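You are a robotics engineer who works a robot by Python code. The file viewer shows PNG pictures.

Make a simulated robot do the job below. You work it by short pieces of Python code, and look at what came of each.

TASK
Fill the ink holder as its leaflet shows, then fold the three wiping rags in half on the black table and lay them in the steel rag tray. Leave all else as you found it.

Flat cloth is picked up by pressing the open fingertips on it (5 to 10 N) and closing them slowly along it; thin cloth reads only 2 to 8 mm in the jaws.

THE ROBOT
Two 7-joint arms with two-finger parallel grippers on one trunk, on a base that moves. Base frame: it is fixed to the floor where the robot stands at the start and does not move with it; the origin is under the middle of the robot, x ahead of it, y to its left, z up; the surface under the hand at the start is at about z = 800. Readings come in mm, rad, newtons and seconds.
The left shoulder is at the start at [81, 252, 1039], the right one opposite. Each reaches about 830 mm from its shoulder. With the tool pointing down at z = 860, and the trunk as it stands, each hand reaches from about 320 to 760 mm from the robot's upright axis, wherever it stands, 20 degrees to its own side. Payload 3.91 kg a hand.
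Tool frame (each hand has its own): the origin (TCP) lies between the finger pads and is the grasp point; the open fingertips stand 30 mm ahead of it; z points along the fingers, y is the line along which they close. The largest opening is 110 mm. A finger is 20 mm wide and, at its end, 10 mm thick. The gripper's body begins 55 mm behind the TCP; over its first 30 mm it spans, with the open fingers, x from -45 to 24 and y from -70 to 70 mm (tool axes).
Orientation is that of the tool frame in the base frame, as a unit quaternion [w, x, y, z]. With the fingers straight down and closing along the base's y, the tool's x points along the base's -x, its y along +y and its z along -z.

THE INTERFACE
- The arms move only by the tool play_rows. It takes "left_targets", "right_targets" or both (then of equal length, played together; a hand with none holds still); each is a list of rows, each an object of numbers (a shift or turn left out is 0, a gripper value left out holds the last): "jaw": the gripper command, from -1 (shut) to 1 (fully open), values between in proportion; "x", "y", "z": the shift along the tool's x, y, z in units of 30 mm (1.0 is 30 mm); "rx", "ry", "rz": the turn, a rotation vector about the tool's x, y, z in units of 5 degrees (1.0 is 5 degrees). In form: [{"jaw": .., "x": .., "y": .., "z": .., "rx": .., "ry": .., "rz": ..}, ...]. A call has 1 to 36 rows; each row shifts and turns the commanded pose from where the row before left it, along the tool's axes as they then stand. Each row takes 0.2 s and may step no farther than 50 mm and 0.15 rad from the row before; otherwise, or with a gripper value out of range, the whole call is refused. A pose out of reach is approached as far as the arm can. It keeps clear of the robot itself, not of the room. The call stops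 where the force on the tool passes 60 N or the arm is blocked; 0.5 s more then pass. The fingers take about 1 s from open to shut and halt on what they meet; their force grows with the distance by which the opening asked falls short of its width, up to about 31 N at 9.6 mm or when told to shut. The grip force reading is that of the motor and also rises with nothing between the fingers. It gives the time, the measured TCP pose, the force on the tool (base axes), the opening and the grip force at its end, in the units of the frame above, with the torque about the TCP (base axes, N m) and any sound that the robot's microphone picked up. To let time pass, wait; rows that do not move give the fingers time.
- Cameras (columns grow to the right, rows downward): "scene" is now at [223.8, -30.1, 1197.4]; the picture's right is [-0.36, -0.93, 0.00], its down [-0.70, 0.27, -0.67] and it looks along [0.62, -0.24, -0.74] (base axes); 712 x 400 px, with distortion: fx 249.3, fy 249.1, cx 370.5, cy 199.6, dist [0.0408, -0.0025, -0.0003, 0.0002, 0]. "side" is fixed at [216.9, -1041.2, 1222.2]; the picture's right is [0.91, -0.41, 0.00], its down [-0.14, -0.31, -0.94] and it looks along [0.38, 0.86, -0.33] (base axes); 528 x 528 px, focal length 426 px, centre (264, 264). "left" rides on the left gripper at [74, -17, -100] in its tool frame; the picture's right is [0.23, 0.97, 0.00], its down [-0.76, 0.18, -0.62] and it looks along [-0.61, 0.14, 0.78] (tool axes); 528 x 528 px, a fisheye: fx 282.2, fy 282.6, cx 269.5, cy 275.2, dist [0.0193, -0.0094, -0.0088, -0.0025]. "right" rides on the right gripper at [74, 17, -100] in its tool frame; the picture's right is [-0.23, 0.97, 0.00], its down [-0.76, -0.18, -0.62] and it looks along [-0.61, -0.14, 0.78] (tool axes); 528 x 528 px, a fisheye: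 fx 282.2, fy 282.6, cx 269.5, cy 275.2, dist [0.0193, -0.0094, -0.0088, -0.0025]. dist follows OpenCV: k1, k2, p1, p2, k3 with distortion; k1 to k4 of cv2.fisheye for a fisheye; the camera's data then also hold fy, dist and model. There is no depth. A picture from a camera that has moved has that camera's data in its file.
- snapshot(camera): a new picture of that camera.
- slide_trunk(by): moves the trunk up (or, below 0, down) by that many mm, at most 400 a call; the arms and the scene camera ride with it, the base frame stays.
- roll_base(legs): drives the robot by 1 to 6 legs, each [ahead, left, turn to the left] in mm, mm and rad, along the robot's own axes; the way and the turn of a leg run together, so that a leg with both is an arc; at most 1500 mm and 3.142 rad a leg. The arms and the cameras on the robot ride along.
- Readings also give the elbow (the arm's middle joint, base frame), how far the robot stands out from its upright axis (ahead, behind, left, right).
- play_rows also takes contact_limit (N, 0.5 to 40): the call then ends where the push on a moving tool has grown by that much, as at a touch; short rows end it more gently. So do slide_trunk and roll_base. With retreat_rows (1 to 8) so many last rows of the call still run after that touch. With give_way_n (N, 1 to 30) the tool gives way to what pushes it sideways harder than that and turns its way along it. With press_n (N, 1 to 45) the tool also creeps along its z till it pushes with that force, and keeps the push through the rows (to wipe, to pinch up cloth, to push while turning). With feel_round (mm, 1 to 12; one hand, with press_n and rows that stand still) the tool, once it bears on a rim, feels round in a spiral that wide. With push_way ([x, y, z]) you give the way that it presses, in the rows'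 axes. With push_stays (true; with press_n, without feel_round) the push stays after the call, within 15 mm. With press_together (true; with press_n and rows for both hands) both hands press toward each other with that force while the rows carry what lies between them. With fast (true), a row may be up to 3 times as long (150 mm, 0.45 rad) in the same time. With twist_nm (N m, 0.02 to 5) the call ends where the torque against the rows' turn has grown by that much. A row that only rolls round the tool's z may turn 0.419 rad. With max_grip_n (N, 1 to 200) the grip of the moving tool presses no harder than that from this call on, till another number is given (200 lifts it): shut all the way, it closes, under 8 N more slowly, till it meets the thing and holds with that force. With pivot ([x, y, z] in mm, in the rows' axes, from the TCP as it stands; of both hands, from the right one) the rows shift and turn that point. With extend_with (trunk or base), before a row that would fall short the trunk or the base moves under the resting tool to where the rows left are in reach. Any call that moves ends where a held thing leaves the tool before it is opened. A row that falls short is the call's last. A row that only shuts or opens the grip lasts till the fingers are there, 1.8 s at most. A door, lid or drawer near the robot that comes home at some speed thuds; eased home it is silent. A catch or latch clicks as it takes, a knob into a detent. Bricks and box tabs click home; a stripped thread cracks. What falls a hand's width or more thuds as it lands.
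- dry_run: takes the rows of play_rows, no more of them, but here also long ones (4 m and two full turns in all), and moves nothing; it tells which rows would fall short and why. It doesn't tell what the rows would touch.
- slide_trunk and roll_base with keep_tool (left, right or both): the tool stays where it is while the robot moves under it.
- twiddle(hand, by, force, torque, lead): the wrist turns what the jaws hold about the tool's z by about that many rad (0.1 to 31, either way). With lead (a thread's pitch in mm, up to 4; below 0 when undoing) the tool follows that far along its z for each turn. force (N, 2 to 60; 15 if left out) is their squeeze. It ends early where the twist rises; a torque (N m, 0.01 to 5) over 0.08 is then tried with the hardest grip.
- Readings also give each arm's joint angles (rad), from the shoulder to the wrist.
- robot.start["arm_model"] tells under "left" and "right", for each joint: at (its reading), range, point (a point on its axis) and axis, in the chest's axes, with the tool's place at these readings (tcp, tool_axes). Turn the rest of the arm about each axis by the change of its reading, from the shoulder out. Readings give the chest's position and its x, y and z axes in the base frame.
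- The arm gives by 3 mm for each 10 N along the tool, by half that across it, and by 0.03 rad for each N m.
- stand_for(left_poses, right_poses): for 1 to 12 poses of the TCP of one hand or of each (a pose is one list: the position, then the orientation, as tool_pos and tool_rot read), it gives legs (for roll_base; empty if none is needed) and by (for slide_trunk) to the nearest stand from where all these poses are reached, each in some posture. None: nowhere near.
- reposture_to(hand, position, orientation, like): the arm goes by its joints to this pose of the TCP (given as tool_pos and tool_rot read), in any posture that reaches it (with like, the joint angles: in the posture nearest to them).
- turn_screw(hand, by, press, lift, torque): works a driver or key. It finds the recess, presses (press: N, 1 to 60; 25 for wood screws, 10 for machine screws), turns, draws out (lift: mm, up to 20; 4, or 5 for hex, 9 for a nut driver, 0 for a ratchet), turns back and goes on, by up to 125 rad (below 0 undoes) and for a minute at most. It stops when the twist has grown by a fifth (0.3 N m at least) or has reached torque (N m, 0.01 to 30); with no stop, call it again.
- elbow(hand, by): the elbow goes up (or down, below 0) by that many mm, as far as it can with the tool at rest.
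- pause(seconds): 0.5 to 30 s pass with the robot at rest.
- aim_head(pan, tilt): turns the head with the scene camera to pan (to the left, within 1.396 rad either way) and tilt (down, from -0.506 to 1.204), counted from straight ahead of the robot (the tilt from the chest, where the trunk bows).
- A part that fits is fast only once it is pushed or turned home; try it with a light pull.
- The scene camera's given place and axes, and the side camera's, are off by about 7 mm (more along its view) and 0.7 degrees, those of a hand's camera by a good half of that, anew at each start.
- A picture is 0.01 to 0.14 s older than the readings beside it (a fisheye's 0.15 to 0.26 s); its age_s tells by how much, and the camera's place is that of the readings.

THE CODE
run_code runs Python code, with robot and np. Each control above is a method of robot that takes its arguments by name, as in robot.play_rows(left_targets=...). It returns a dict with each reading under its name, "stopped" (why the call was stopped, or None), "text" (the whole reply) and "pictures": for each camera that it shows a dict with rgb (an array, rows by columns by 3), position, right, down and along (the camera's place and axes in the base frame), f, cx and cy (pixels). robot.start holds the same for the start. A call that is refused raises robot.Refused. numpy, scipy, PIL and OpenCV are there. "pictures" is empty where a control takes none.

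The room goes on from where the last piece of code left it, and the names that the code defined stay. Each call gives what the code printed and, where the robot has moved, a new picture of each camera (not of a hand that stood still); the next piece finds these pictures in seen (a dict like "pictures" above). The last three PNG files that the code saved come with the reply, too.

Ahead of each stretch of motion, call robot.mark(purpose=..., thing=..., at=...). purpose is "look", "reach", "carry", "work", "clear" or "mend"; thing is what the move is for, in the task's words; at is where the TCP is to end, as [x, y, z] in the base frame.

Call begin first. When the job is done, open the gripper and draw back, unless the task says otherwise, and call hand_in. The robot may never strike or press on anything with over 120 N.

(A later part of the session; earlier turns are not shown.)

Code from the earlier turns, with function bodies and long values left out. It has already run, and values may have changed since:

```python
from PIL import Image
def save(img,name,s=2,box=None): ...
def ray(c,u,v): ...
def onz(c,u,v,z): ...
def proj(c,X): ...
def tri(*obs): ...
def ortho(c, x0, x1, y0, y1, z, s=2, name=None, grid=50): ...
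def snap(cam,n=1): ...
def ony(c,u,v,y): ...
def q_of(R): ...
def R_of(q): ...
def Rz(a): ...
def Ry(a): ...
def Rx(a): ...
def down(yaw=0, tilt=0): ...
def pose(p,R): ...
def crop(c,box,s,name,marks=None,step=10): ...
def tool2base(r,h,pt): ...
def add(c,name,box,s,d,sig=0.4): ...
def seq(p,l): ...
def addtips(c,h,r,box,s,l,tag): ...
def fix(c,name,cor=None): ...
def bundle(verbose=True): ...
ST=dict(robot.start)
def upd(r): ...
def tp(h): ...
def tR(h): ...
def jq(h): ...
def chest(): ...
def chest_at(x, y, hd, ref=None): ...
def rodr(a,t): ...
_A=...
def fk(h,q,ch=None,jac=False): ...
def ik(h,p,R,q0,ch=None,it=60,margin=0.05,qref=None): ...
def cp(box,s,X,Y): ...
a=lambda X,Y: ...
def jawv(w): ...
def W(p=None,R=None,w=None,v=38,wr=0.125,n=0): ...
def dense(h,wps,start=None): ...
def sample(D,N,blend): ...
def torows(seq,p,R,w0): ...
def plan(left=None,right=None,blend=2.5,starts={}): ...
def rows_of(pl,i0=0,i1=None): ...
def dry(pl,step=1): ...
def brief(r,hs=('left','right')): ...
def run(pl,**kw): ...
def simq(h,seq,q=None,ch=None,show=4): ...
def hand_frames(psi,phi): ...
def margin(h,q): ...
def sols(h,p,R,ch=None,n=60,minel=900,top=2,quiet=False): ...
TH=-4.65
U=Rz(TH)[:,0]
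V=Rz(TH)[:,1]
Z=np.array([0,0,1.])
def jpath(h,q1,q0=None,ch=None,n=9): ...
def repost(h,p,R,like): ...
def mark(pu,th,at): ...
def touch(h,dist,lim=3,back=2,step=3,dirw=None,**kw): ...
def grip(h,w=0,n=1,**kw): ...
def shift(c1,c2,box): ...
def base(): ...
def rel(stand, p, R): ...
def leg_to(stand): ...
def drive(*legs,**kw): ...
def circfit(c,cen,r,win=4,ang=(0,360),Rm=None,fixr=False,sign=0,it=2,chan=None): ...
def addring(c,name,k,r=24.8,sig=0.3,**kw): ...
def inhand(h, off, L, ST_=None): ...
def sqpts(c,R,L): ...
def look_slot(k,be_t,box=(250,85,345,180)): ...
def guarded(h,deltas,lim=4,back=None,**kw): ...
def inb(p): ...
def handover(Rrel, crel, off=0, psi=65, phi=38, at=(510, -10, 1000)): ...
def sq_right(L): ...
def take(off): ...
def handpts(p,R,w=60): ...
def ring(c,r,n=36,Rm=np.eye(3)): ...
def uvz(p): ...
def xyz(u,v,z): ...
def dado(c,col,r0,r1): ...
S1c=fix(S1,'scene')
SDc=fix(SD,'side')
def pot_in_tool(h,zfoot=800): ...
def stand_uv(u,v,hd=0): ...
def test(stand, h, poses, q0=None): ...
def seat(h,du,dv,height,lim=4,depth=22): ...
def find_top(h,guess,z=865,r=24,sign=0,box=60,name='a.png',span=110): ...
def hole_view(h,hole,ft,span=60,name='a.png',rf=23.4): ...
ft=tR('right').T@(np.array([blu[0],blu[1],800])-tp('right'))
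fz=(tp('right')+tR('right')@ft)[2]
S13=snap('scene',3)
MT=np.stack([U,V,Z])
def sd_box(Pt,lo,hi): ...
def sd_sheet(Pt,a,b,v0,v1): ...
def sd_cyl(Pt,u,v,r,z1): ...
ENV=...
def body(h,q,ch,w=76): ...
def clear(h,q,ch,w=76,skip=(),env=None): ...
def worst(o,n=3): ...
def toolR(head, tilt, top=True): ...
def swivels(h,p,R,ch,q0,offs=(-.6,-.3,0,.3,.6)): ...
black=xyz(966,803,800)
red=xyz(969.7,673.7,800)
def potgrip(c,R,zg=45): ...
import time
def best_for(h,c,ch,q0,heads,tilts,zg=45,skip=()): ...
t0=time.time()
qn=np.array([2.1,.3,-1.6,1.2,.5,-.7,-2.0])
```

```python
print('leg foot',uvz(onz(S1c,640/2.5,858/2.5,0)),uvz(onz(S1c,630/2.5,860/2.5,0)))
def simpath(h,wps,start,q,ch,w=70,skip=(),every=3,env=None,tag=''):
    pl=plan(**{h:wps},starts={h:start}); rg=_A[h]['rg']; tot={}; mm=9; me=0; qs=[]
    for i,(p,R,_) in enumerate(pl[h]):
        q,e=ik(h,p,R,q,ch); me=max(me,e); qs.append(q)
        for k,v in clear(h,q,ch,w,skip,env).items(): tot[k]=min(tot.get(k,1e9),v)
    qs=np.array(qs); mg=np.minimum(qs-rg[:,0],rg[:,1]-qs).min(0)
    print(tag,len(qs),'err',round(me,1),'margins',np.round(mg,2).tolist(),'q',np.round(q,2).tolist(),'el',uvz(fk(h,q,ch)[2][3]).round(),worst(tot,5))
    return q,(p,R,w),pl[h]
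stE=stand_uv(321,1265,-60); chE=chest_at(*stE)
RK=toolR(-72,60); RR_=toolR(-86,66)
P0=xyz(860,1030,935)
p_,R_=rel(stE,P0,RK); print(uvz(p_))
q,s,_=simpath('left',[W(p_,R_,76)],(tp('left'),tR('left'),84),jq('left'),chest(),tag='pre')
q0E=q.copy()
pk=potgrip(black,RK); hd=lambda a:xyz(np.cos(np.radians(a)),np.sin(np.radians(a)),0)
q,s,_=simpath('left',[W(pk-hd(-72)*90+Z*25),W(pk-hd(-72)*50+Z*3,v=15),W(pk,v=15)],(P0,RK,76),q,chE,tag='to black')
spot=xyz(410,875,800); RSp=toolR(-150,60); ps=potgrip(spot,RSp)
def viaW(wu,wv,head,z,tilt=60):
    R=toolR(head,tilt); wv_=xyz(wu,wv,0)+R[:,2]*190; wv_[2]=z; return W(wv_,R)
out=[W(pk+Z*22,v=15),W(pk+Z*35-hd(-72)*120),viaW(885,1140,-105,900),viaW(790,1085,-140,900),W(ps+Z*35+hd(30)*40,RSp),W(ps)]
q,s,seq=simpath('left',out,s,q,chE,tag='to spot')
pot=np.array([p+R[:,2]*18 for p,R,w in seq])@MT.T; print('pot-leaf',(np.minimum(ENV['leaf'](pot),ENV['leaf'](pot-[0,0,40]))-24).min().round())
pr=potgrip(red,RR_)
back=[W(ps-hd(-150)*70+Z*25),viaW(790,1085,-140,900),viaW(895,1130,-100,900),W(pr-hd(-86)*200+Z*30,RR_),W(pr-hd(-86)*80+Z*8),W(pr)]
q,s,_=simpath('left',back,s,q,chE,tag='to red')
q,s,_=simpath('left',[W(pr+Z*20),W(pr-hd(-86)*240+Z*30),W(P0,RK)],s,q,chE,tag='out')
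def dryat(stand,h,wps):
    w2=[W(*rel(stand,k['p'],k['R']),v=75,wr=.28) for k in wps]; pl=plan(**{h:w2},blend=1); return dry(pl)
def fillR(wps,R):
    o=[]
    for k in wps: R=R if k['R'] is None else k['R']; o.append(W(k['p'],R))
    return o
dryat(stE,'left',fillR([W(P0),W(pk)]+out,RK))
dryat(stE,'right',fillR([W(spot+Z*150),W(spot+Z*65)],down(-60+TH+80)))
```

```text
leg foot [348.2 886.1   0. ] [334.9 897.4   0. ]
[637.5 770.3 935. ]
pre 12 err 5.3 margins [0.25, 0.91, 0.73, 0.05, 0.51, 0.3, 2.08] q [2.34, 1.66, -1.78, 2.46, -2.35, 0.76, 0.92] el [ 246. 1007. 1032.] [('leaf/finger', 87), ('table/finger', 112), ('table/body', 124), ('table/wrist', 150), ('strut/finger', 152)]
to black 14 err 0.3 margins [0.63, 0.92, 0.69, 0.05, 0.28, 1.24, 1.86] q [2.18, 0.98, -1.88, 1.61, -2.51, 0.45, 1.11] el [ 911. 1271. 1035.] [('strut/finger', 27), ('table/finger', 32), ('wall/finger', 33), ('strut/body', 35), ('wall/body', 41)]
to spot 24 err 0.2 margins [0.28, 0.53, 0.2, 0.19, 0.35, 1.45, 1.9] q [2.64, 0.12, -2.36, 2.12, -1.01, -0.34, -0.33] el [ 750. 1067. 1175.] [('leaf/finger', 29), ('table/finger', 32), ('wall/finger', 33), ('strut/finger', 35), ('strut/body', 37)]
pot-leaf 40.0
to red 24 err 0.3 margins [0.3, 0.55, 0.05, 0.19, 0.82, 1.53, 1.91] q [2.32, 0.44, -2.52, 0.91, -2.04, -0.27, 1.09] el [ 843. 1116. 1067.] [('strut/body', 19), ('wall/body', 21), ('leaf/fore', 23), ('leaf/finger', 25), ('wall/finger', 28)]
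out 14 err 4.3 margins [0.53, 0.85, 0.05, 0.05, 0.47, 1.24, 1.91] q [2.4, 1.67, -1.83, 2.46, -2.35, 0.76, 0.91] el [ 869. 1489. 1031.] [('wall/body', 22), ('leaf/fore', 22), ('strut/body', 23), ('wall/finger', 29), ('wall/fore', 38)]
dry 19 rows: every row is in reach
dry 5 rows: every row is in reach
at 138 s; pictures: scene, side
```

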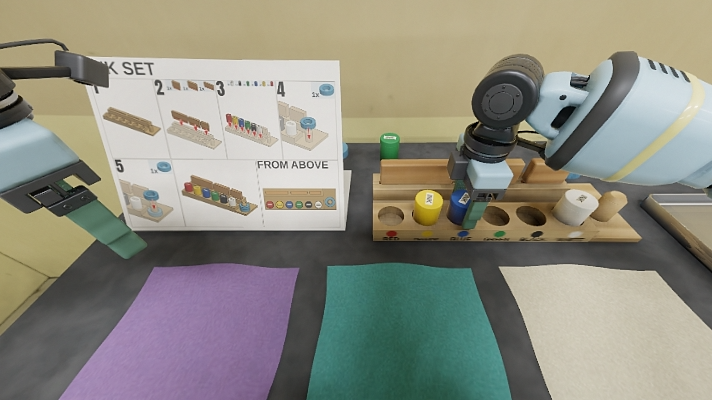

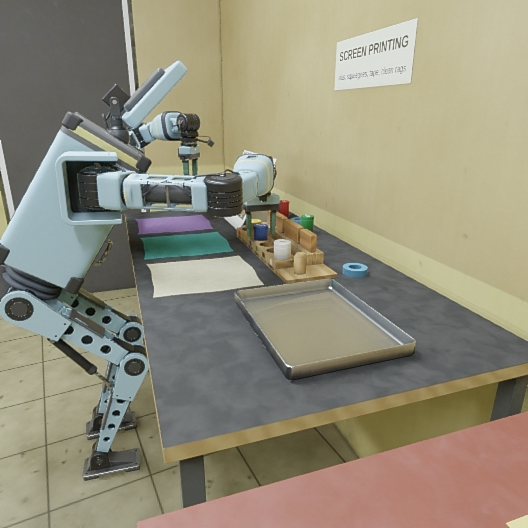

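```python
def arc_poses(s0,leg,n=12):
    out=[]
    for t in np.linspace(0,1,n+1)[1:]:
        da=leg[2]*t; d=np.array([leg[0],leg[1],0])*t
        if abs(da)>1e-5: d=Rz(np.degrees(da/2))@d*np.sin(da/2)/(da/2)
        d=Rz(s0[2])@d; out.append((s0[0]+d[0],s0[1]+d[1],s0[2]+np.degrees(da)))
    return out
def leg_between(s0,s1):
    da=np.radians(s1[2]-s0[2]); d=Rz(-s0[2])@np.array([s1[0]-s0[0],s1[1]-s0[1],0])
    if abs(da)>1e-4: d=Rz(-np.degrees(da/2))@d*(da/2)/np.sin(da/2)
    return [float(d[0]),float(d[1]),float(da)]
BODY=np.array([(90,y) for y in(-110,-50,0,50,110)]+[(60,y) for y in(-180,180)]+[(x,y) for x in(0,-100,-200,-316) for y in(-220,220)],float)
LEGS=np.array([(x,y) for x in(190,100,0,-100) for y in(-200,-130,-60,60,130,200)],float)
def simdrive(stands,qL,qR,s0=None):
    s0=s0 or base(); legs=[]
    for s1 in stands:
        lg=leg_between(s0,s1); legs.append(lg); tb=tl=1e9; tot={}
        for s in arc_poses(s0,lg):
            f=lambda B,z:(np.c_[B,np.zeros(len(B))]@Rz(s[2]).T+[s[0],s[1],z])@MT.T
            tb=min(tb,ENV['table'](f(BODY,790)).min()); tl=min(tl,sd_box(f(LEGS,300),(330,868,0),(1020,920,700)).min())
            for h,q in(('left',qL),('right',qR)):
                for k,v in clear(h,q,chest_at(*s)).items(): k=(k[0],h[0]+k[1]); tot[k]=min(tot.get(k,1e9),v)
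        print('leg',np.round(lg,2),'body-table',round(tb),'legs-frame',round(tl),worst(tot,4)); s0=s1
    return legs
P0=xyz(890,1005,930); pL0,RL0=rel(stE,P0,RK)
pR0=inb([390,-330,985]); RR0=down(base()[2]+80)
plz=plan(left=[W(pL0,RL0,76)],right=[W(tp('right')+[0,0,58],v=24),W(pR0,RR0,76)])
qL=simq('left',plz['left'])[-1][0]; qR=simq('right',plz['right'])[-1][0]; dry(plz)
legs=simdrive([stand_uv(140,900,-5),stand_uv(175,1170,-35),stE],qL,qR)
legs=simdrive([stand_uv(120,1020,-10),stE],qL,qR)
```

```text
left maxerr 0.1 min margin 0.16 end q [2.44, 1.59, -1.9, 2.35, -2.37, 0.72, 0.92] elbow [ 350.   981.3 1035.4]
right maxerr 0.2 min margin 0.1 end q [2.29, 1.25, -1.25, 2.19, 1.88, -1.91, -0.4] elbow [ 369.3 -167.4 1065.4]
dry 12 rows: every row is in reach
leg [-46.3 481.1  -0.1] body-table 61 legs-frame -15 [('leaf/lfinger', 57), ('table/lfinger', 109), ('table/lbody', 119), ('pots/rfinger', 124)]
leg [-60.1 268.8  -0.5] body-table 83 legs-frame 22 [('table/rfinger', 151), ('table/relbow', 184), ('wall/lfinger', 194), ('table/rupper', 198)]
leg [ 28.8 173.2  -0.4] body-table 157 legs-frame 83 [('leaf/lfinger', 81), ('wall/lelbow', 83), ('wall/lfinger', 103), ('table/lfinger', 112)]
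leg [-97.3 597.2  -0.2] body-table 64 legs-frame -6 [('leaf/lfinger', 58), ('table/lfinger', 109), ('table/lbody', 119), ('pots/rfinger', 129)]
leg [ 24.9 326.2  -0.9] body-table 117 legs-frame 39 [('leaf/lfinger', 81), ('wall/lelbow', 83), ('wall/lfinger', 103), ('table/lfinger', 112)]
at 138 s; pictures: scene, side
```

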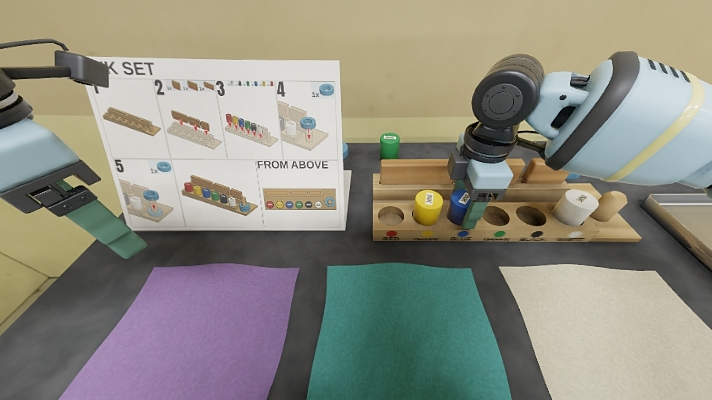

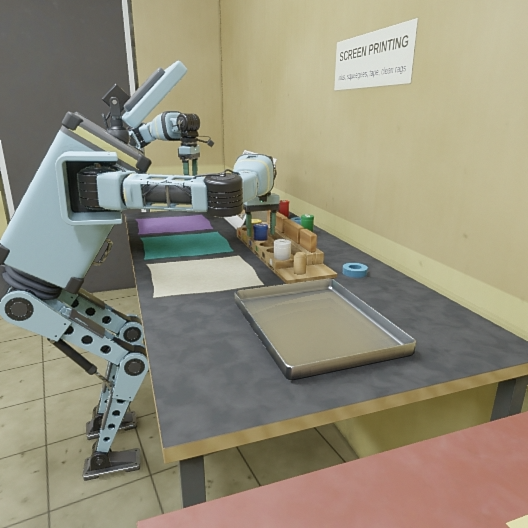

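```python
way=[stand_uv(20,800,-3),stand_uv(110,1190,-35)]
legs=simdrive(way+[stE],qL,qR)
mark('reach','black ink pot',pk)
r=run(plz)
r=drive(*legs[:2]); print('aim',np.round(way[1],1),'got',np.round(base(),1))
```

```text
leg [-155.6  379.    -0.1] body-table 70 legs-frame 65 [('leaf/lfinger', 66), ('table/lfinger', 109), ('table/lbody', 119), ('pots/rfinger', 130)]
leg [-42.4 403.3  -0.6] body-table 190 legs-frame 109 [('table/rfinger', 151), ('table/lfinger', 183), ('table/lbody', 204), ('table/relbow', 215)]
leg [ 88.  207.9  -0.4] body-table 196 legs-frame 118 [('leaf/lfinger', 81), ('wall/lelbow', 83), ('wall/lfinger', 103), ('table/lfinger', 112)]
t 140.3 stopped: None | base [200.3, 402.7, -0.074] chest [264.6, 399.7, 1049.7]
  left [735.7, 728.2, 930.6] F [-0.6, -1.0, 0.1] T [0.02, -0.02, 0.0] w 75.7 0.0 q [2.33, 1.59, -1.79, 2.35, -2.37, 0.72, 0.92] el [348.3, 980.9, 1034.8]
  right [564.3, 41.9, 982.6] F [-0.5, 0.4, 0.2] T [-0.01, -0.03, 0.02] w 75.7 0.2 q [2.29, 1.26, -1.25, 2.19, 1.88, -1.9, -0.41] el [363.7, -169.0, 1065.5]
   ["left joints allow a turn about the tool's z of: [3.84, -2.094]", "right joints allow a turn about the tool's z of: [3.316, -2.618]"]
  err left [0.3 1.4 0.6] [-0.21, 0.07, 0.06]
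  err right [-0.5 -2.9 -2.4] [0.48, -0.06, 0.43]
t 148.0 stopped: None | base [211.2, 1182.1, -0.699] chest [258.3, 1140.8, 1048.4]
  left [831.9, 1132.8, 929.3] F [-0.8, -0.5, 0.0] T [0.04, -0.03, 0.04] w 75.7 0.0 q [2.33, 1.59, -1.79, 2.35, -2.36, 0.72, 0.92] el [665.9, 1563.2, 1037.9]
  right [293.4, 675.2, 983.6] F [-0.1, -0.7, 0.2] T [0.0, -0.02, -0.01] w 75.7 0.1 q [2.29, 1.26, -1.25, 2.19, 1.88, -1.9, -0.42] el [12.2, 620.2, 1063.9]
stands out [548.0, 316.0, 653.0, 632.0]
aim [ 206.1 1177.2  -39.6] got [ 211.2 1182.1  -40. ]
at 148 s; pictures: scene, right, left, side
```

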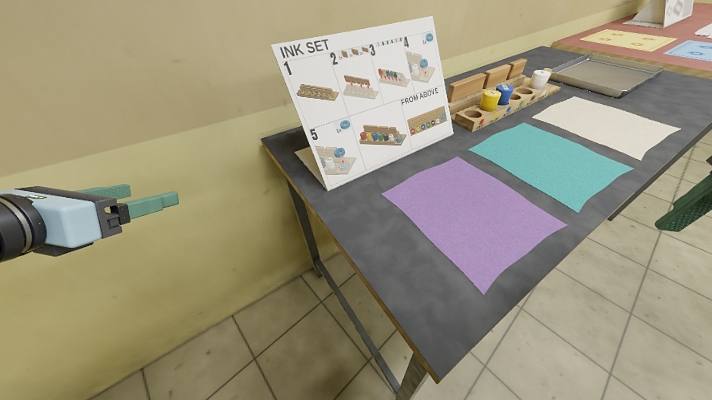

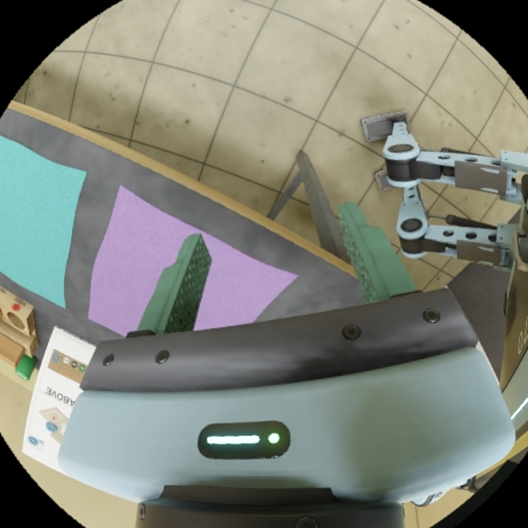

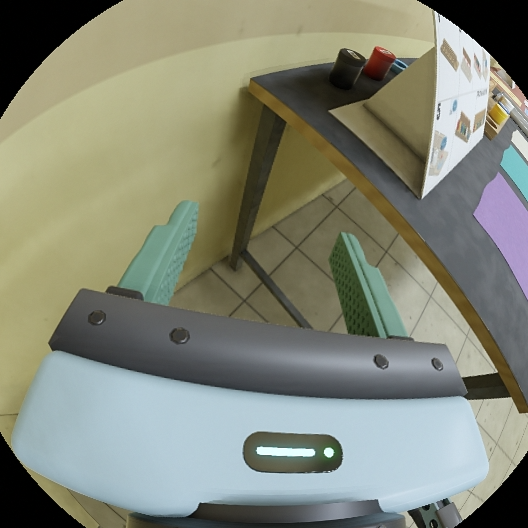

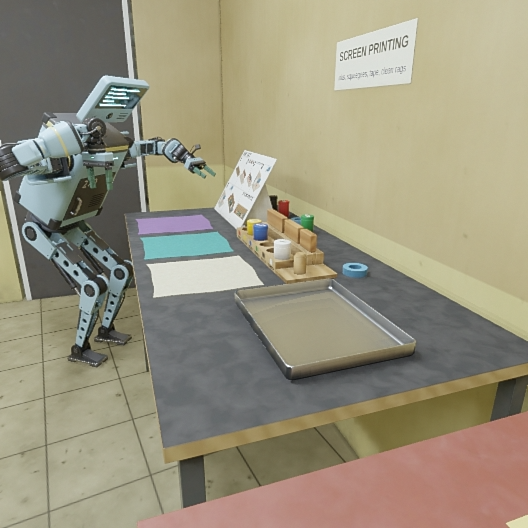

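```python
S14=snap('scene',2); S14c=fix(S14,'scene'); L10=snap('left',3); L10c=fix(L10,'left')
w=[uvz(onz(S14c,u,v,0)) for u,v in[(235,314.5),(300,275),(145,371)]]; print('wall foot',w)
print('table corners',uvz(onz(S14c,261,138,800)),uvz(onz(S14c,441,377,800)),'leaflet foot',uvz(onz(S14c,327,191,800)),uvz(onz(L10c,422,197,800)),uvz(onz(L10c,328,110,800)))
print('black',uvz(onz(L10c,352,53,865)),'red',uvz(onz(L10c,385,51.5,865)))
if min(p[0] for p in w)>1030:
    r=drive(leg_to(stE)); print(uvz([*base()[:2],0]),base()[2]-TH)
    L11=snap('left',3); L11c=fix(L11,'left')
    crop(L11,(170,40,430,260),5,'a.png',proj(L11c,np.vstack([ring(black+Z*65,24),ring(black,24),ring(red+Z*65,24),ring(red,24)])))
```

```text
wall foot [array([1037.6, 1321.4,    0. ]), array([1045.1, 1000.4,    0. ]), array([1023.6, 1657.2,    0. ])]
table corners [1027.6  949.6  800. ] [313.1 946.8 800. ] leaflet foot [712.3 900.5 800. ] [714.5 886.  800. ] [910.3 891.2 800. ]
black [973.5 783.3 865. ] red [976.1 654.1 865. ]
at 148 s; pictures: none, as the robot has not moved
```

```python
r=drive(leg_to(stE)); print(uvz([*base()[:2],0]),base()[2]-TH,'hand',uvz(tp('left')))
L11=snap('left',3); L11c=fix(L11,'left')
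crop(L11,(140,0,420,200),5,'a.png',proj(L11c,np.vstack([ring(black+Z*65,24),ring(black,24),ring(red+Z*65,24),ring(red,24)])))
crop(L10,(300,25,440,125),8,'b.png')
```

```text
t 150.6 stopped: None | base [416.6, 1236.4, -1.104] chest [446.5, 1177.5, 1050.0]
  left [968.0, 942.4, 931.5] F [-0.4, 0.1, 0.0] T [-0.02, 0.0, 0.02] w 75.7 0.1 q [2.33, 1.59, -1.79, 2.35, -2.36, 0.72, 0.92] el [986.4, 1404.0, 1035.7]
  right [291.4, 737.4, 982.9] F [0.6, -0.2, -0.4] T [-0.02, 0.01, 0.0] w 75.7 0.0 q [2.29, 1.26, -1.25, 2.19, 1.88, -1.9, -0.42] el [7.7, 800.0, 1061.3]
stands out [548.0, 316.0, 654.0, 631.0]
[ 315.  1266.1    0. ] -58.604540582442894 hand [ 888.4 1017.8  931.5]
at 151 s; pictures: scene, right, left, side, a.png, b.png
```

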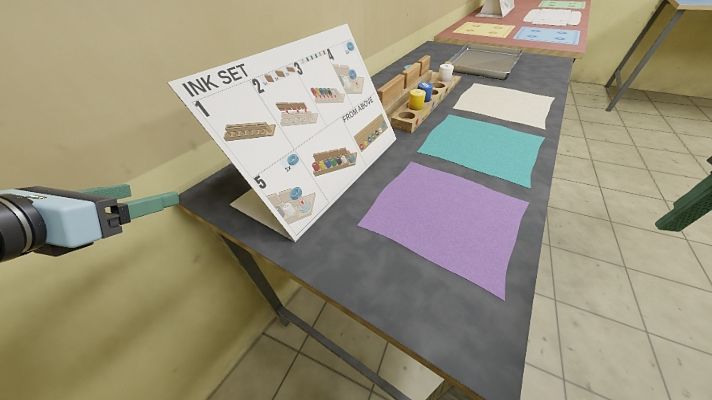

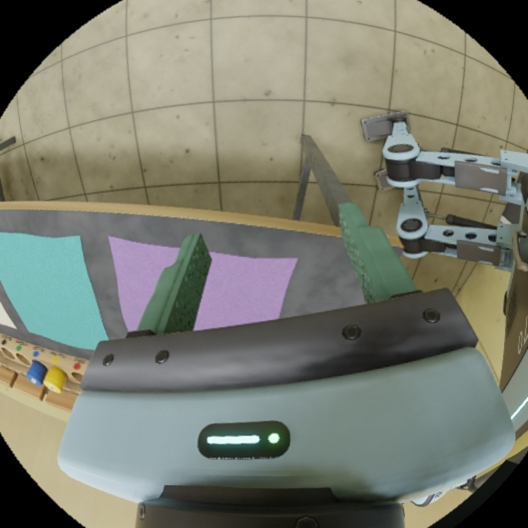

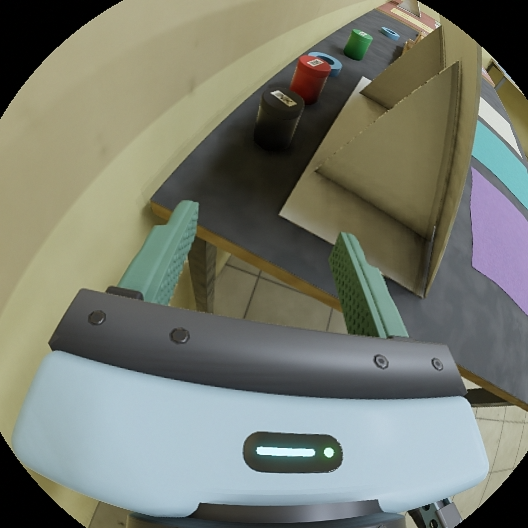

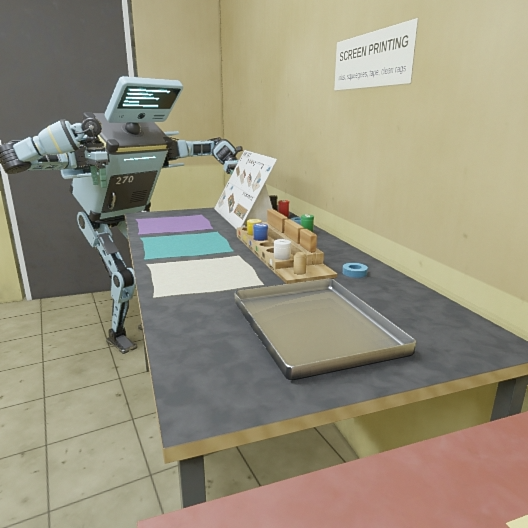

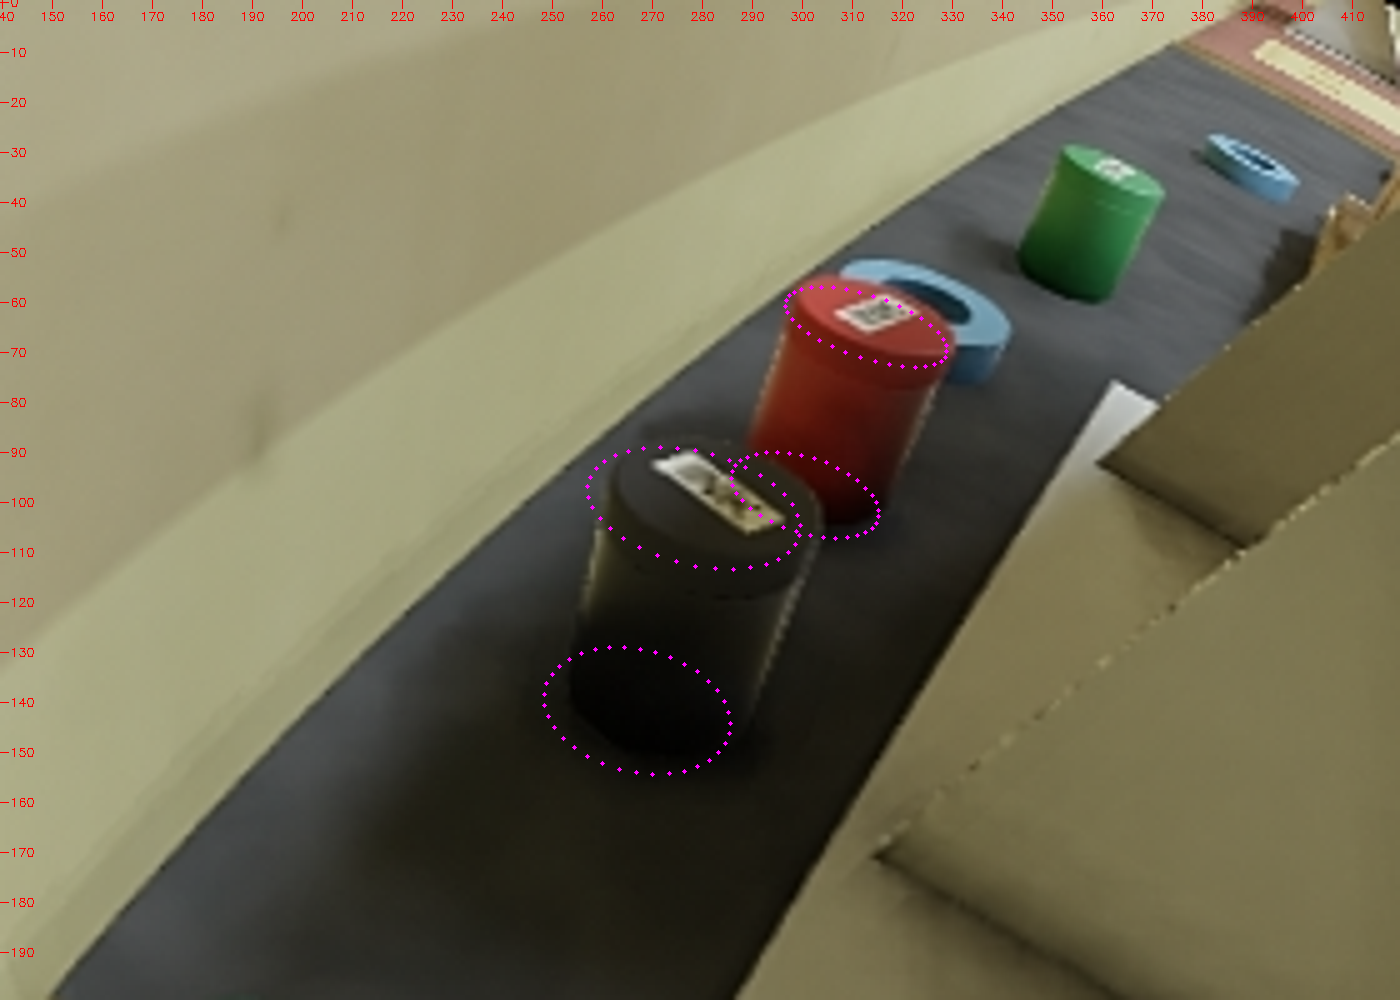

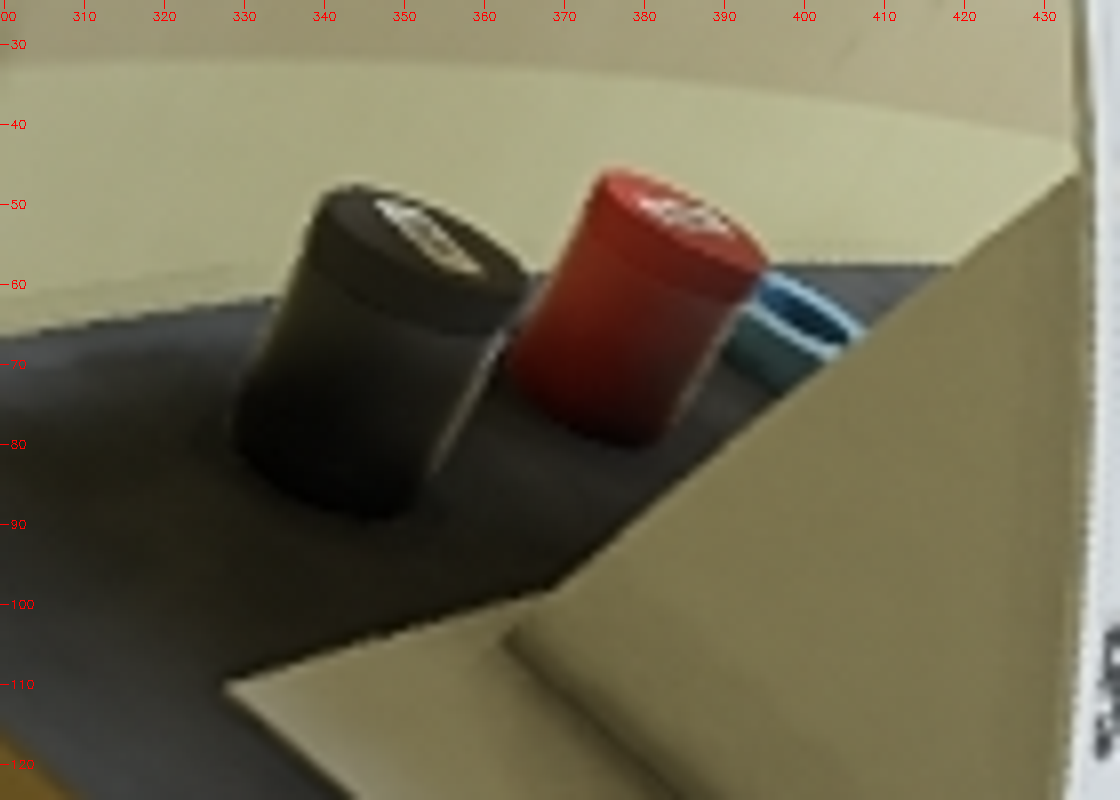

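```python
a=lambda X,Y:(L11c,*cp((140,0),5,X,Y)); b=lambda X,Y:(L10c,*cp((300,25),8,X,Y))
print('black',uvz(tri(a(718,492),b(428,234))[0]),uvz(onz(*a(718,492),865)),uvz(tri(a(718,492),(SDc,220+635/12,140+668/12))[0]))
print('red',uvz(tri(a(872,313),b(686,214))[0]),uvz(onz(*a(872,313),865)),'green',uvz(onz(*a(1112,168),865)))
print('strut feet',uvz(onz(*a(875,855),801)),uvz(onz(*a(1098,462),801)),'plate',uvz(onz(L11c,279,214,801)),'table corner',uvz(onz(L11c,150,200,800)))
black=xyz(964,795,800); pk=potgrip(black,RK)
q,s,seq=simpath('left',[W(pk-hd(-72)*95+Z*25,RK,v=22),W(pk-hd(-72)*62+Z*8,v=15)],(tp('left'),tR('left'),76),jq('left'),chest(),w=76,tag='to black')
pl={'left':seq}; d=dry(pl)
if 'short' not in d['text']:
    mark('reach','black ink pot',pk)
    r=run(pl); print(worst(clear('left',jq('left'),chest()),5))
    L12=snap('left',3); L12c=fix(L12,'left')
    crop(L12,(170,40,390,260),5,'a.png',proj(L12c,np.vstack([ring(black+Z*65,24),ring(black,24),ring(red+Z*65,24),ring(red,24)])))
```

```text
black [961.2 802.8 871.7] [964.3 794.2 865. ] [964.6 795.1 866.1]
red [969.4 670.9 869.7] [971.7 663.5 865. ] green [953.4 366.9 865. ]
strut feet [895.4 813.9 801. ] [894.9 555.9 801. ] plate [905.9 897.8 801. ] table corner [1031.4  953.   800. ]
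to black 12 err 0.3 margins [0.64, 0.98, 0.73, 0.17, 0.31, 1.29, 1.89] q [2.17, 1.11, -1.84, 1.81, -2.55, 0.52, 1.11] el [ 908. 1324. 1033.] [('strut/finger', 21), ('table/finger', 40), ('table/body', 51), ('wall/finger', 51), ('wall/elbow', 56)]
dry 12 rows: every row is in reach
t 153.3 stopped: None | base [416.8, 1236.4, -1.106] chest [446.5, 1177.5, 1050.0]
  left [1006.3, 789.8, 860.8] F [-0.9, 0.4, 0.4] T [0.02, 0.02, 0.01] w 75.7 0.0 q [2.14, 1.11, -1.8, 1.81, -2.54, 0.53, 1.09] el [1011.2, 1246.0, 1031.4]
   ["left joints allow a turn about the tool's z of: [4.538, -3.491]"]
  err left [-1.1  0.1 -1.2] [0.09, 0.2, 0.14]
[('strut/finger', 21), ('table/finger', 39), ('table/body', 50), ('wall/finger', 51), ('wall/elbow', 56)]
at 153 s; pictures: scene, left, side, a.png
```

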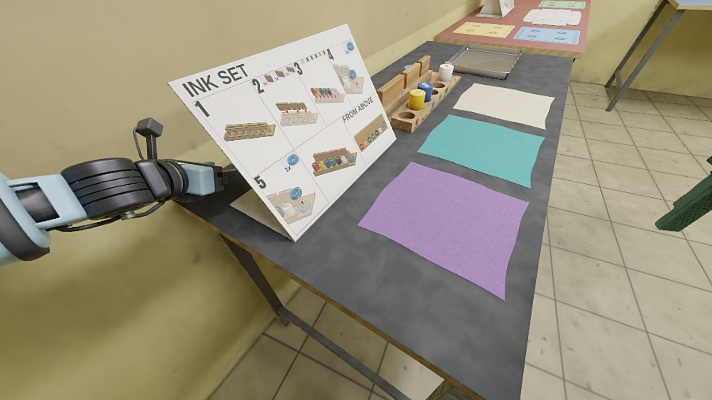

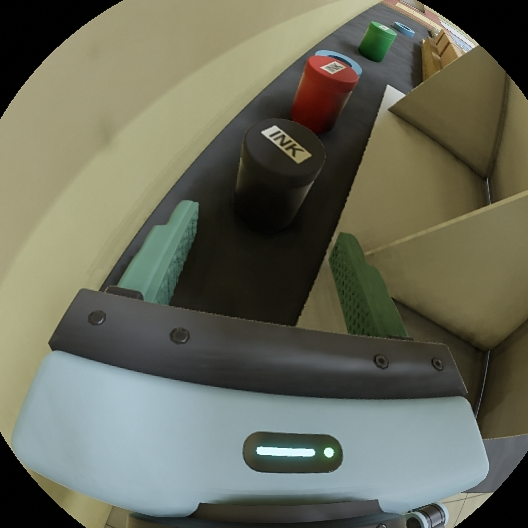

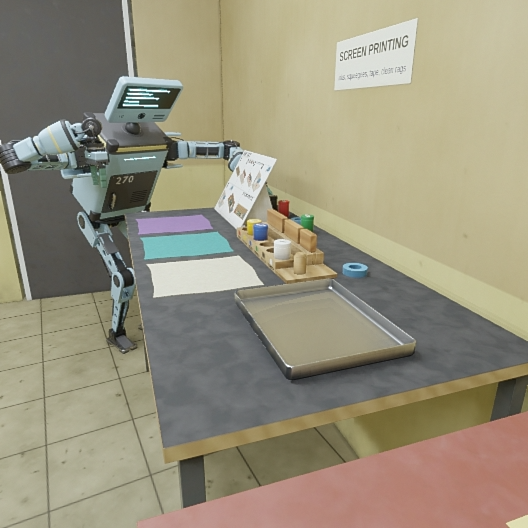

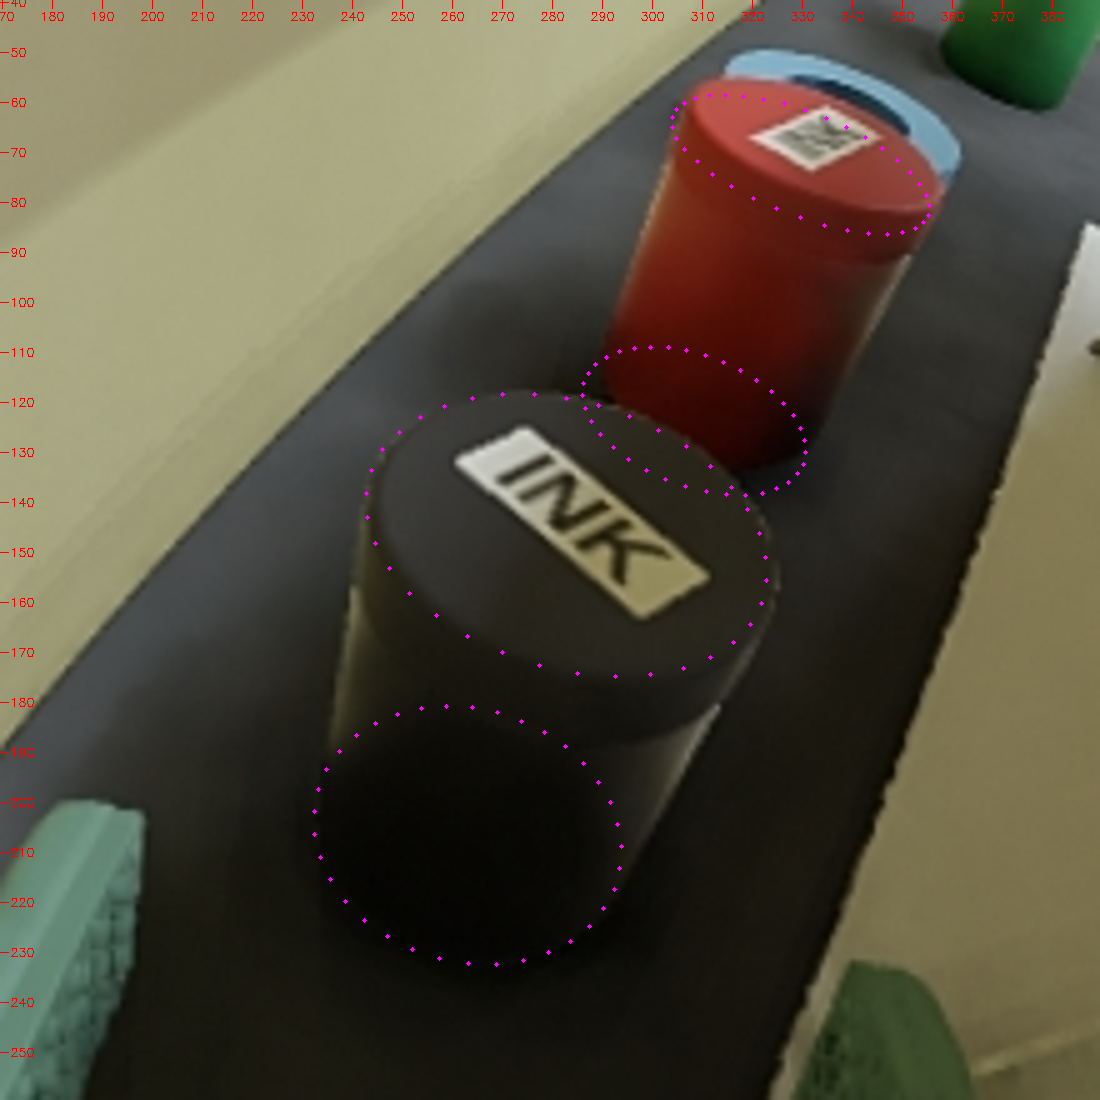

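```python
a=lambda X,Y:(L12c,*cp((170,40),5,X,Y))
bk=onz(*a(583,522),865.3); rd=onz(*a(816,139),865.3); print(uvz(bk),uvz(rd))
black=np.array([bk[0],bk[1],800]); red=np.array([rd[0],rd[1],800])
pk=potgrip(black,RK,42)
r=run(plan(left=[W(pk-hd(-72)*35+Z*1,RK,v=15),W(pk,v=14)],blend=2),contact_limit=5)
r=grip('left',0); assert 44<ST['left_gripper_width']<51
ftK=tR('left').T@(black-tp('left')); ftK[1]=0; print(ftK)
spot=xyz(415,875,800); RSp=toolR(-150,60); ps=spot-RSp@ftK
out=[W(pk+Z*22,v=15),W(pk+Z*35-hd(-72)*125),viaW(885,1140,-105,900),viaW(790,1085,-140,900),W(ps+Z*35+hd(30)*30,RSp),W(ps+Z*6,v=15)]
q,s,seq=simpath('left',out,(tp('left'),tR('left'),0),jq('left'),chest(),w=48,tag='to spot')
pot=np.array([p+R@ftK+Z*32 for p,R,w in seq])@MT.T; print('pot-leaf',(np.minimum(ENV['leaf'](pot+[0,0,30]),ENV['leaf'](pot-[0,0,30]))-24).min().round(),'pot-strut',(ENV['strut'](pot-[0,0,30])-24).min().round())
pl={'left':seq}; d=dry(pl)
```

```text
[962.8 794.5 865.3] [970.3 662.7 865.3]
t 156.5 stopped: None | base [416.8, 1236.4, -1.106] chest [446.5, 1177.6, 1050.2]
  left [1021.3, 727.9, 850.5] F [0.6, 0.5, 0.4] T [-0.01, 0.02, -0.03] w 75.7 0.0 q [2.14, 0.92, -1.83, 1.54, -2.47, 0.43, 1.04] el [1004.4, 1185.4, 1028.2]
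   ["left joints allow a turn about the tool's z of: [4.712, -3.491]"]
  err left [ 0.8 -1.1 -0.5] [-0.2, -0.04, -0.22]
t 157.5 stopped: None | base [416.9, 1236.4, -1.106] chest [446.4, 1177.7, 1050.2]
  left [1021.2, 728.9, 850.8] F [-0.4, 0.5, 2.0] T [0.03, -0.07, 0.01] w 48.2 30.9 q [2.14, 0.92, -1.83, 1.54, -2.48, 0.44, 1.04] el [1004.4, 1185.4, 1028.2]
   ["left joints allow a turn about the tool's z of: [4.712, -3.491]"]
[-36.5   0.   38.5]
to spot 26 err 0.3 margins [0.34, 0.58, 0.25, 0.22, 0.35, 1.45, 1.94] q [2.6, 0.17, -2.32, 2.1, -1.05, -0.26, -0.33] el [ 764. 1080. 1163.] [('strut/body', 30), ('table/finger', 32), ('leaf/finger', 36), ('strut/finger', 40), ('table/body', 42)]
pot-leaf 41.0 pot-strut 41.0
dry 26 rows: every row is in reach
at 158 s; pictures: scene, left, side
```

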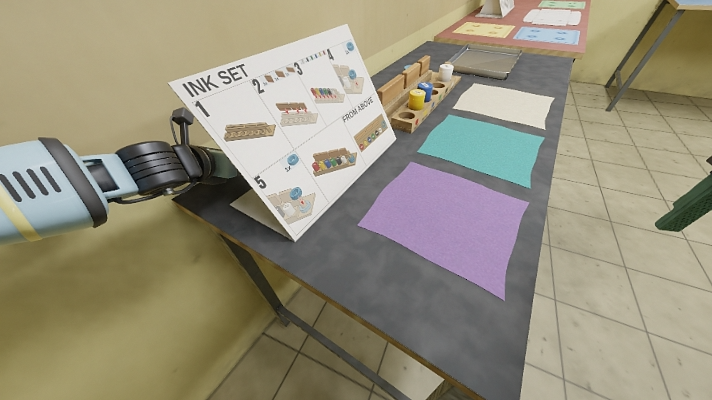

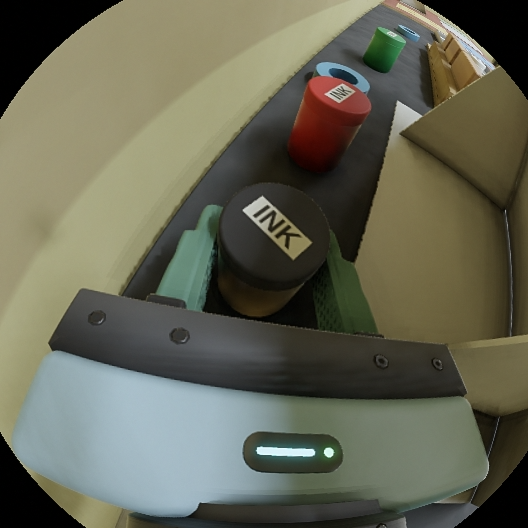

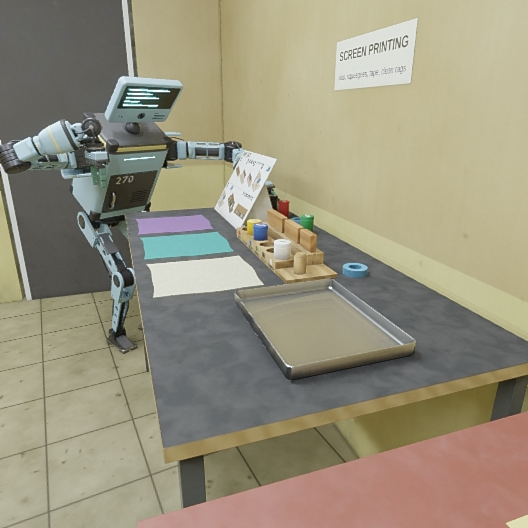

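```python
L13=snap('left',3); L13c=fix(L13,'left')
cen,rr,e=circfit(L13c,red+Z*65.3,24,win=6,sign=0,it=3,fixr=True); print('red',uvz(cen),e); red=np.array([cen[0],cen[1],800])
mark('carry','black ink pot',ps)
r=run(pl)
L14=snap('left',2)
a1=crop(L13,(190,150,350,330),3.5,None); a2=crop(L14,(190,150,350,330),3.5,None); Image.fromarray(np.hstack([a1,a2])).save('a.png')
```

```text
red [968.3 665.4 865.3] 0.4775835309041607
t 163.0 stopped: None | base [416.8, 1236.4, -1.106] chest [445.0, 1179.5, 1050.6]
  left [498.0, 842.4, 862.5] F [-1.1, 0.0, -1.1] T [-0.04, -0.03, -0.03] w 48.2 30.7 q [2.57, 0.21, -2.27, 2.09, -1.0, -0.22, -0.4] el [859.7, 1019.3, 1155.8]
   ["left joints allow a turn about the tool's z of: [2.967, -6.283]"]
  err left [-0.2 -2.5  5.6] [0.09, 0.52, 0.42]
at 163 s; pictures: scene, left, side, a.png
```

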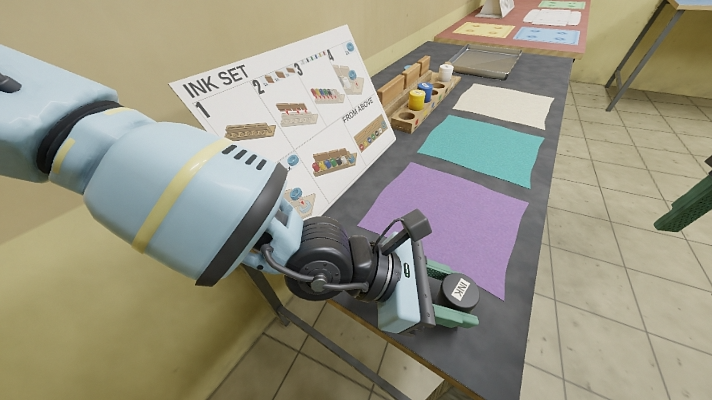

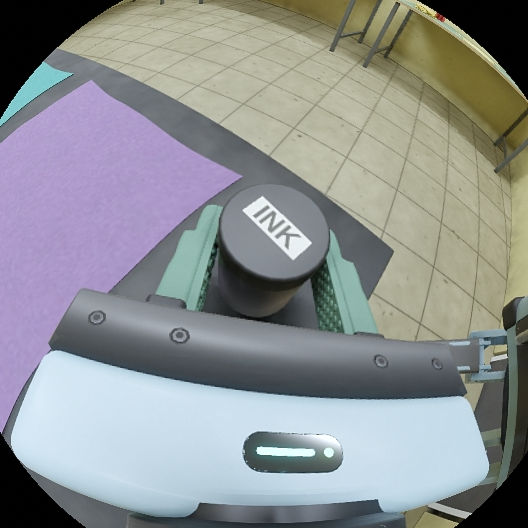

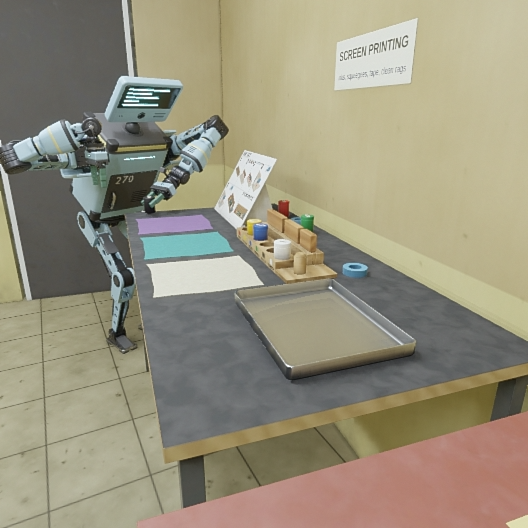

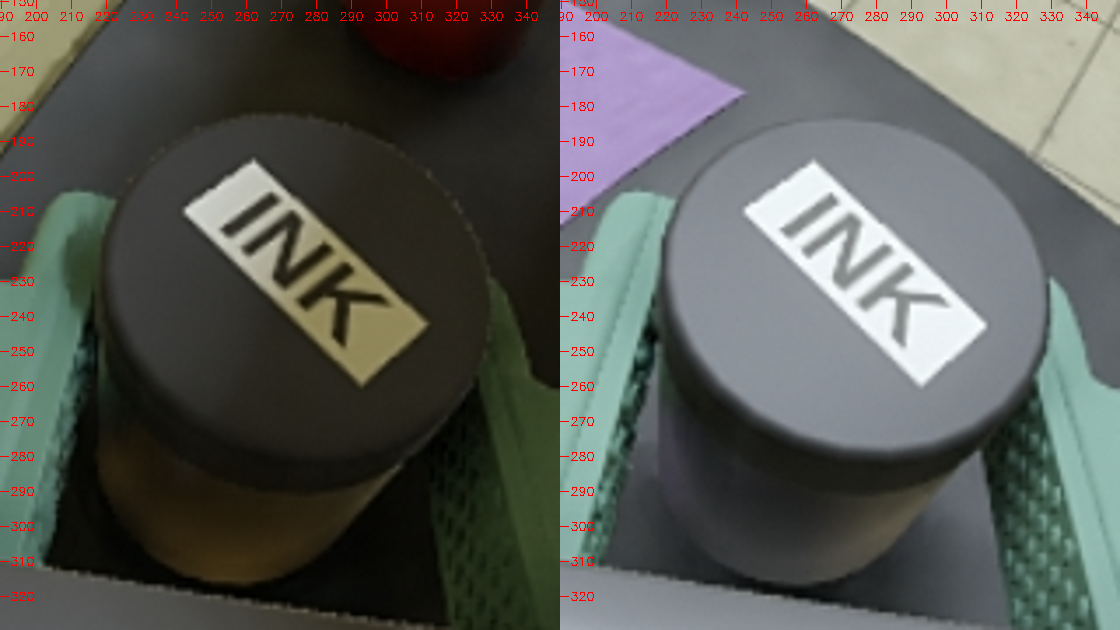

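```python
r=guarded('left',[-Z*4,-Z*3,-Z*2,-Z*2,-Z*2,-Z*2,-Z*2],3)
print('foot',uvz(tp('left')+tR('left')@ftK))
bk=tp('left')+tR('left')@ftK
assert bk[2]<804
mark('clear','black ink pot',tp('left')-hd(-150)*70)
r=grip('left',74)
RR_=toolR(-86,64); pr=potgrip(red,RR_,44); p0=tp('left')
back=[W(p0-hd(-150)*70+Z*20,v=25),viaW(790,1085,-140,900),viaW(895,1130,-100,900),W(pr-hd(-86)*225+Z*30,RR_)]
q,s,seq=simpath('left',back,(p0,tR('left'),74),jq('left'),chest(),w=74,tag='to mouth')
q,s,_=simpath('left',[W(pr-hd(-86)*80+Z*8),W(pr)],s,q,chest(),w=70,tag='to red')
RY=down(TH-60+85)
pl=plan(left=back,right=[W(n=7),W(np.array([bk[0],bk[1],865])+[-15,-10,85],RY,76,n=8),W([bk[0],bk[1],920],v=15)])
simq('right',pl['right']); d=dry(pl)
for (p,R,w),(p2,R2,w2) in zip(pl['left'],pl['right']): print(int(np.linalg.norm(handpts(p,R)[:,None]-handpts(p2,R2),axis=2).min()),end=' ')
```

```text
t 164.8 stopped: stopped in row 6 (left hand): the force on the tool changed by as much as was asked; the commanded pose now lies on the row's line, as far along as the tool got | base [416.8, 1236.4, -1.106] chest [445.1, 1179.6, 1050.6]
  left [498.5, 843.2, 852.1] F [0.2, 0.2, 0.8] T [0.02, 0.04, 0.03] w 48.2 30.6 q [2.55, 0.2, -2.29, 2.08, -1.0, -0.24, -0.42] el [855.3, 1015.7, 1146.3]
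   ["left joints allow a turn about the tool's z of: [2.967, -6.283]", "stopped in row 6 (left hand): the force on the tool changed by as much as was asked; the commanded pose now lies on the row's line, as far along as the tool got"]
foot [415.1 873.3 801.3]
t 165.3 stopped: None | base [416.8, 1236.4, -1.106] chest [445.1, 1179.6, 1050.6]
  left [498.5, 843.2, 852.1] F [1.0, 0.6, -0.5] T [0.02, 0.0, -0.05] w 73.8 0.1 q [2.55, 0.2, -2.29, 2.08, -1.0, -0.24, -0.42] el [855.3, 1015.7, 1146.3]
   ["left joints allow a turn about the tool's z of: [2.967, -6.283]"]
to mouth 19 err 0.3 margins [0.42, 0.62, 0.28, 0.23, 1.05, 1.52, 2.19] q [2.33, 1.24, -2.01, 1.77, -1.82, 0.18, 0.26] el [ 904. 1371. 1050.] [('leaf/finger', 22), ('table/finger', 31), ('wall/body', 38), ('table/body', 42), ('wall/finger', 43)]
to red 9 err 0.3 margins [0.65, 0.88, 0.51, 0.69, 1.03, 1.63, 2.36] q [1.96, 0.48, -1.49, 0.73, -1.11, 0.38, -0.64] el [ 838. 1134.  981.] [('strut/body', 19), ('wall/body', 23), ('wall/finger', 30), ('table/finger', 31), ('leaf/fore', 34)]
right maxerr 0.1 min margin 0.11 end q [2.21, 0.62, -1.38, 2.2, 1.73, -1.72, 0.14] elbow [ 203.4  719.7 1059.8]
dry 20 rows: every row is in reach
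240 250 266 286 311 340 371 398 414 419 422 423 425 427 429 432 440 444 448 449
at 165 s; pictures: scene, left, side
```

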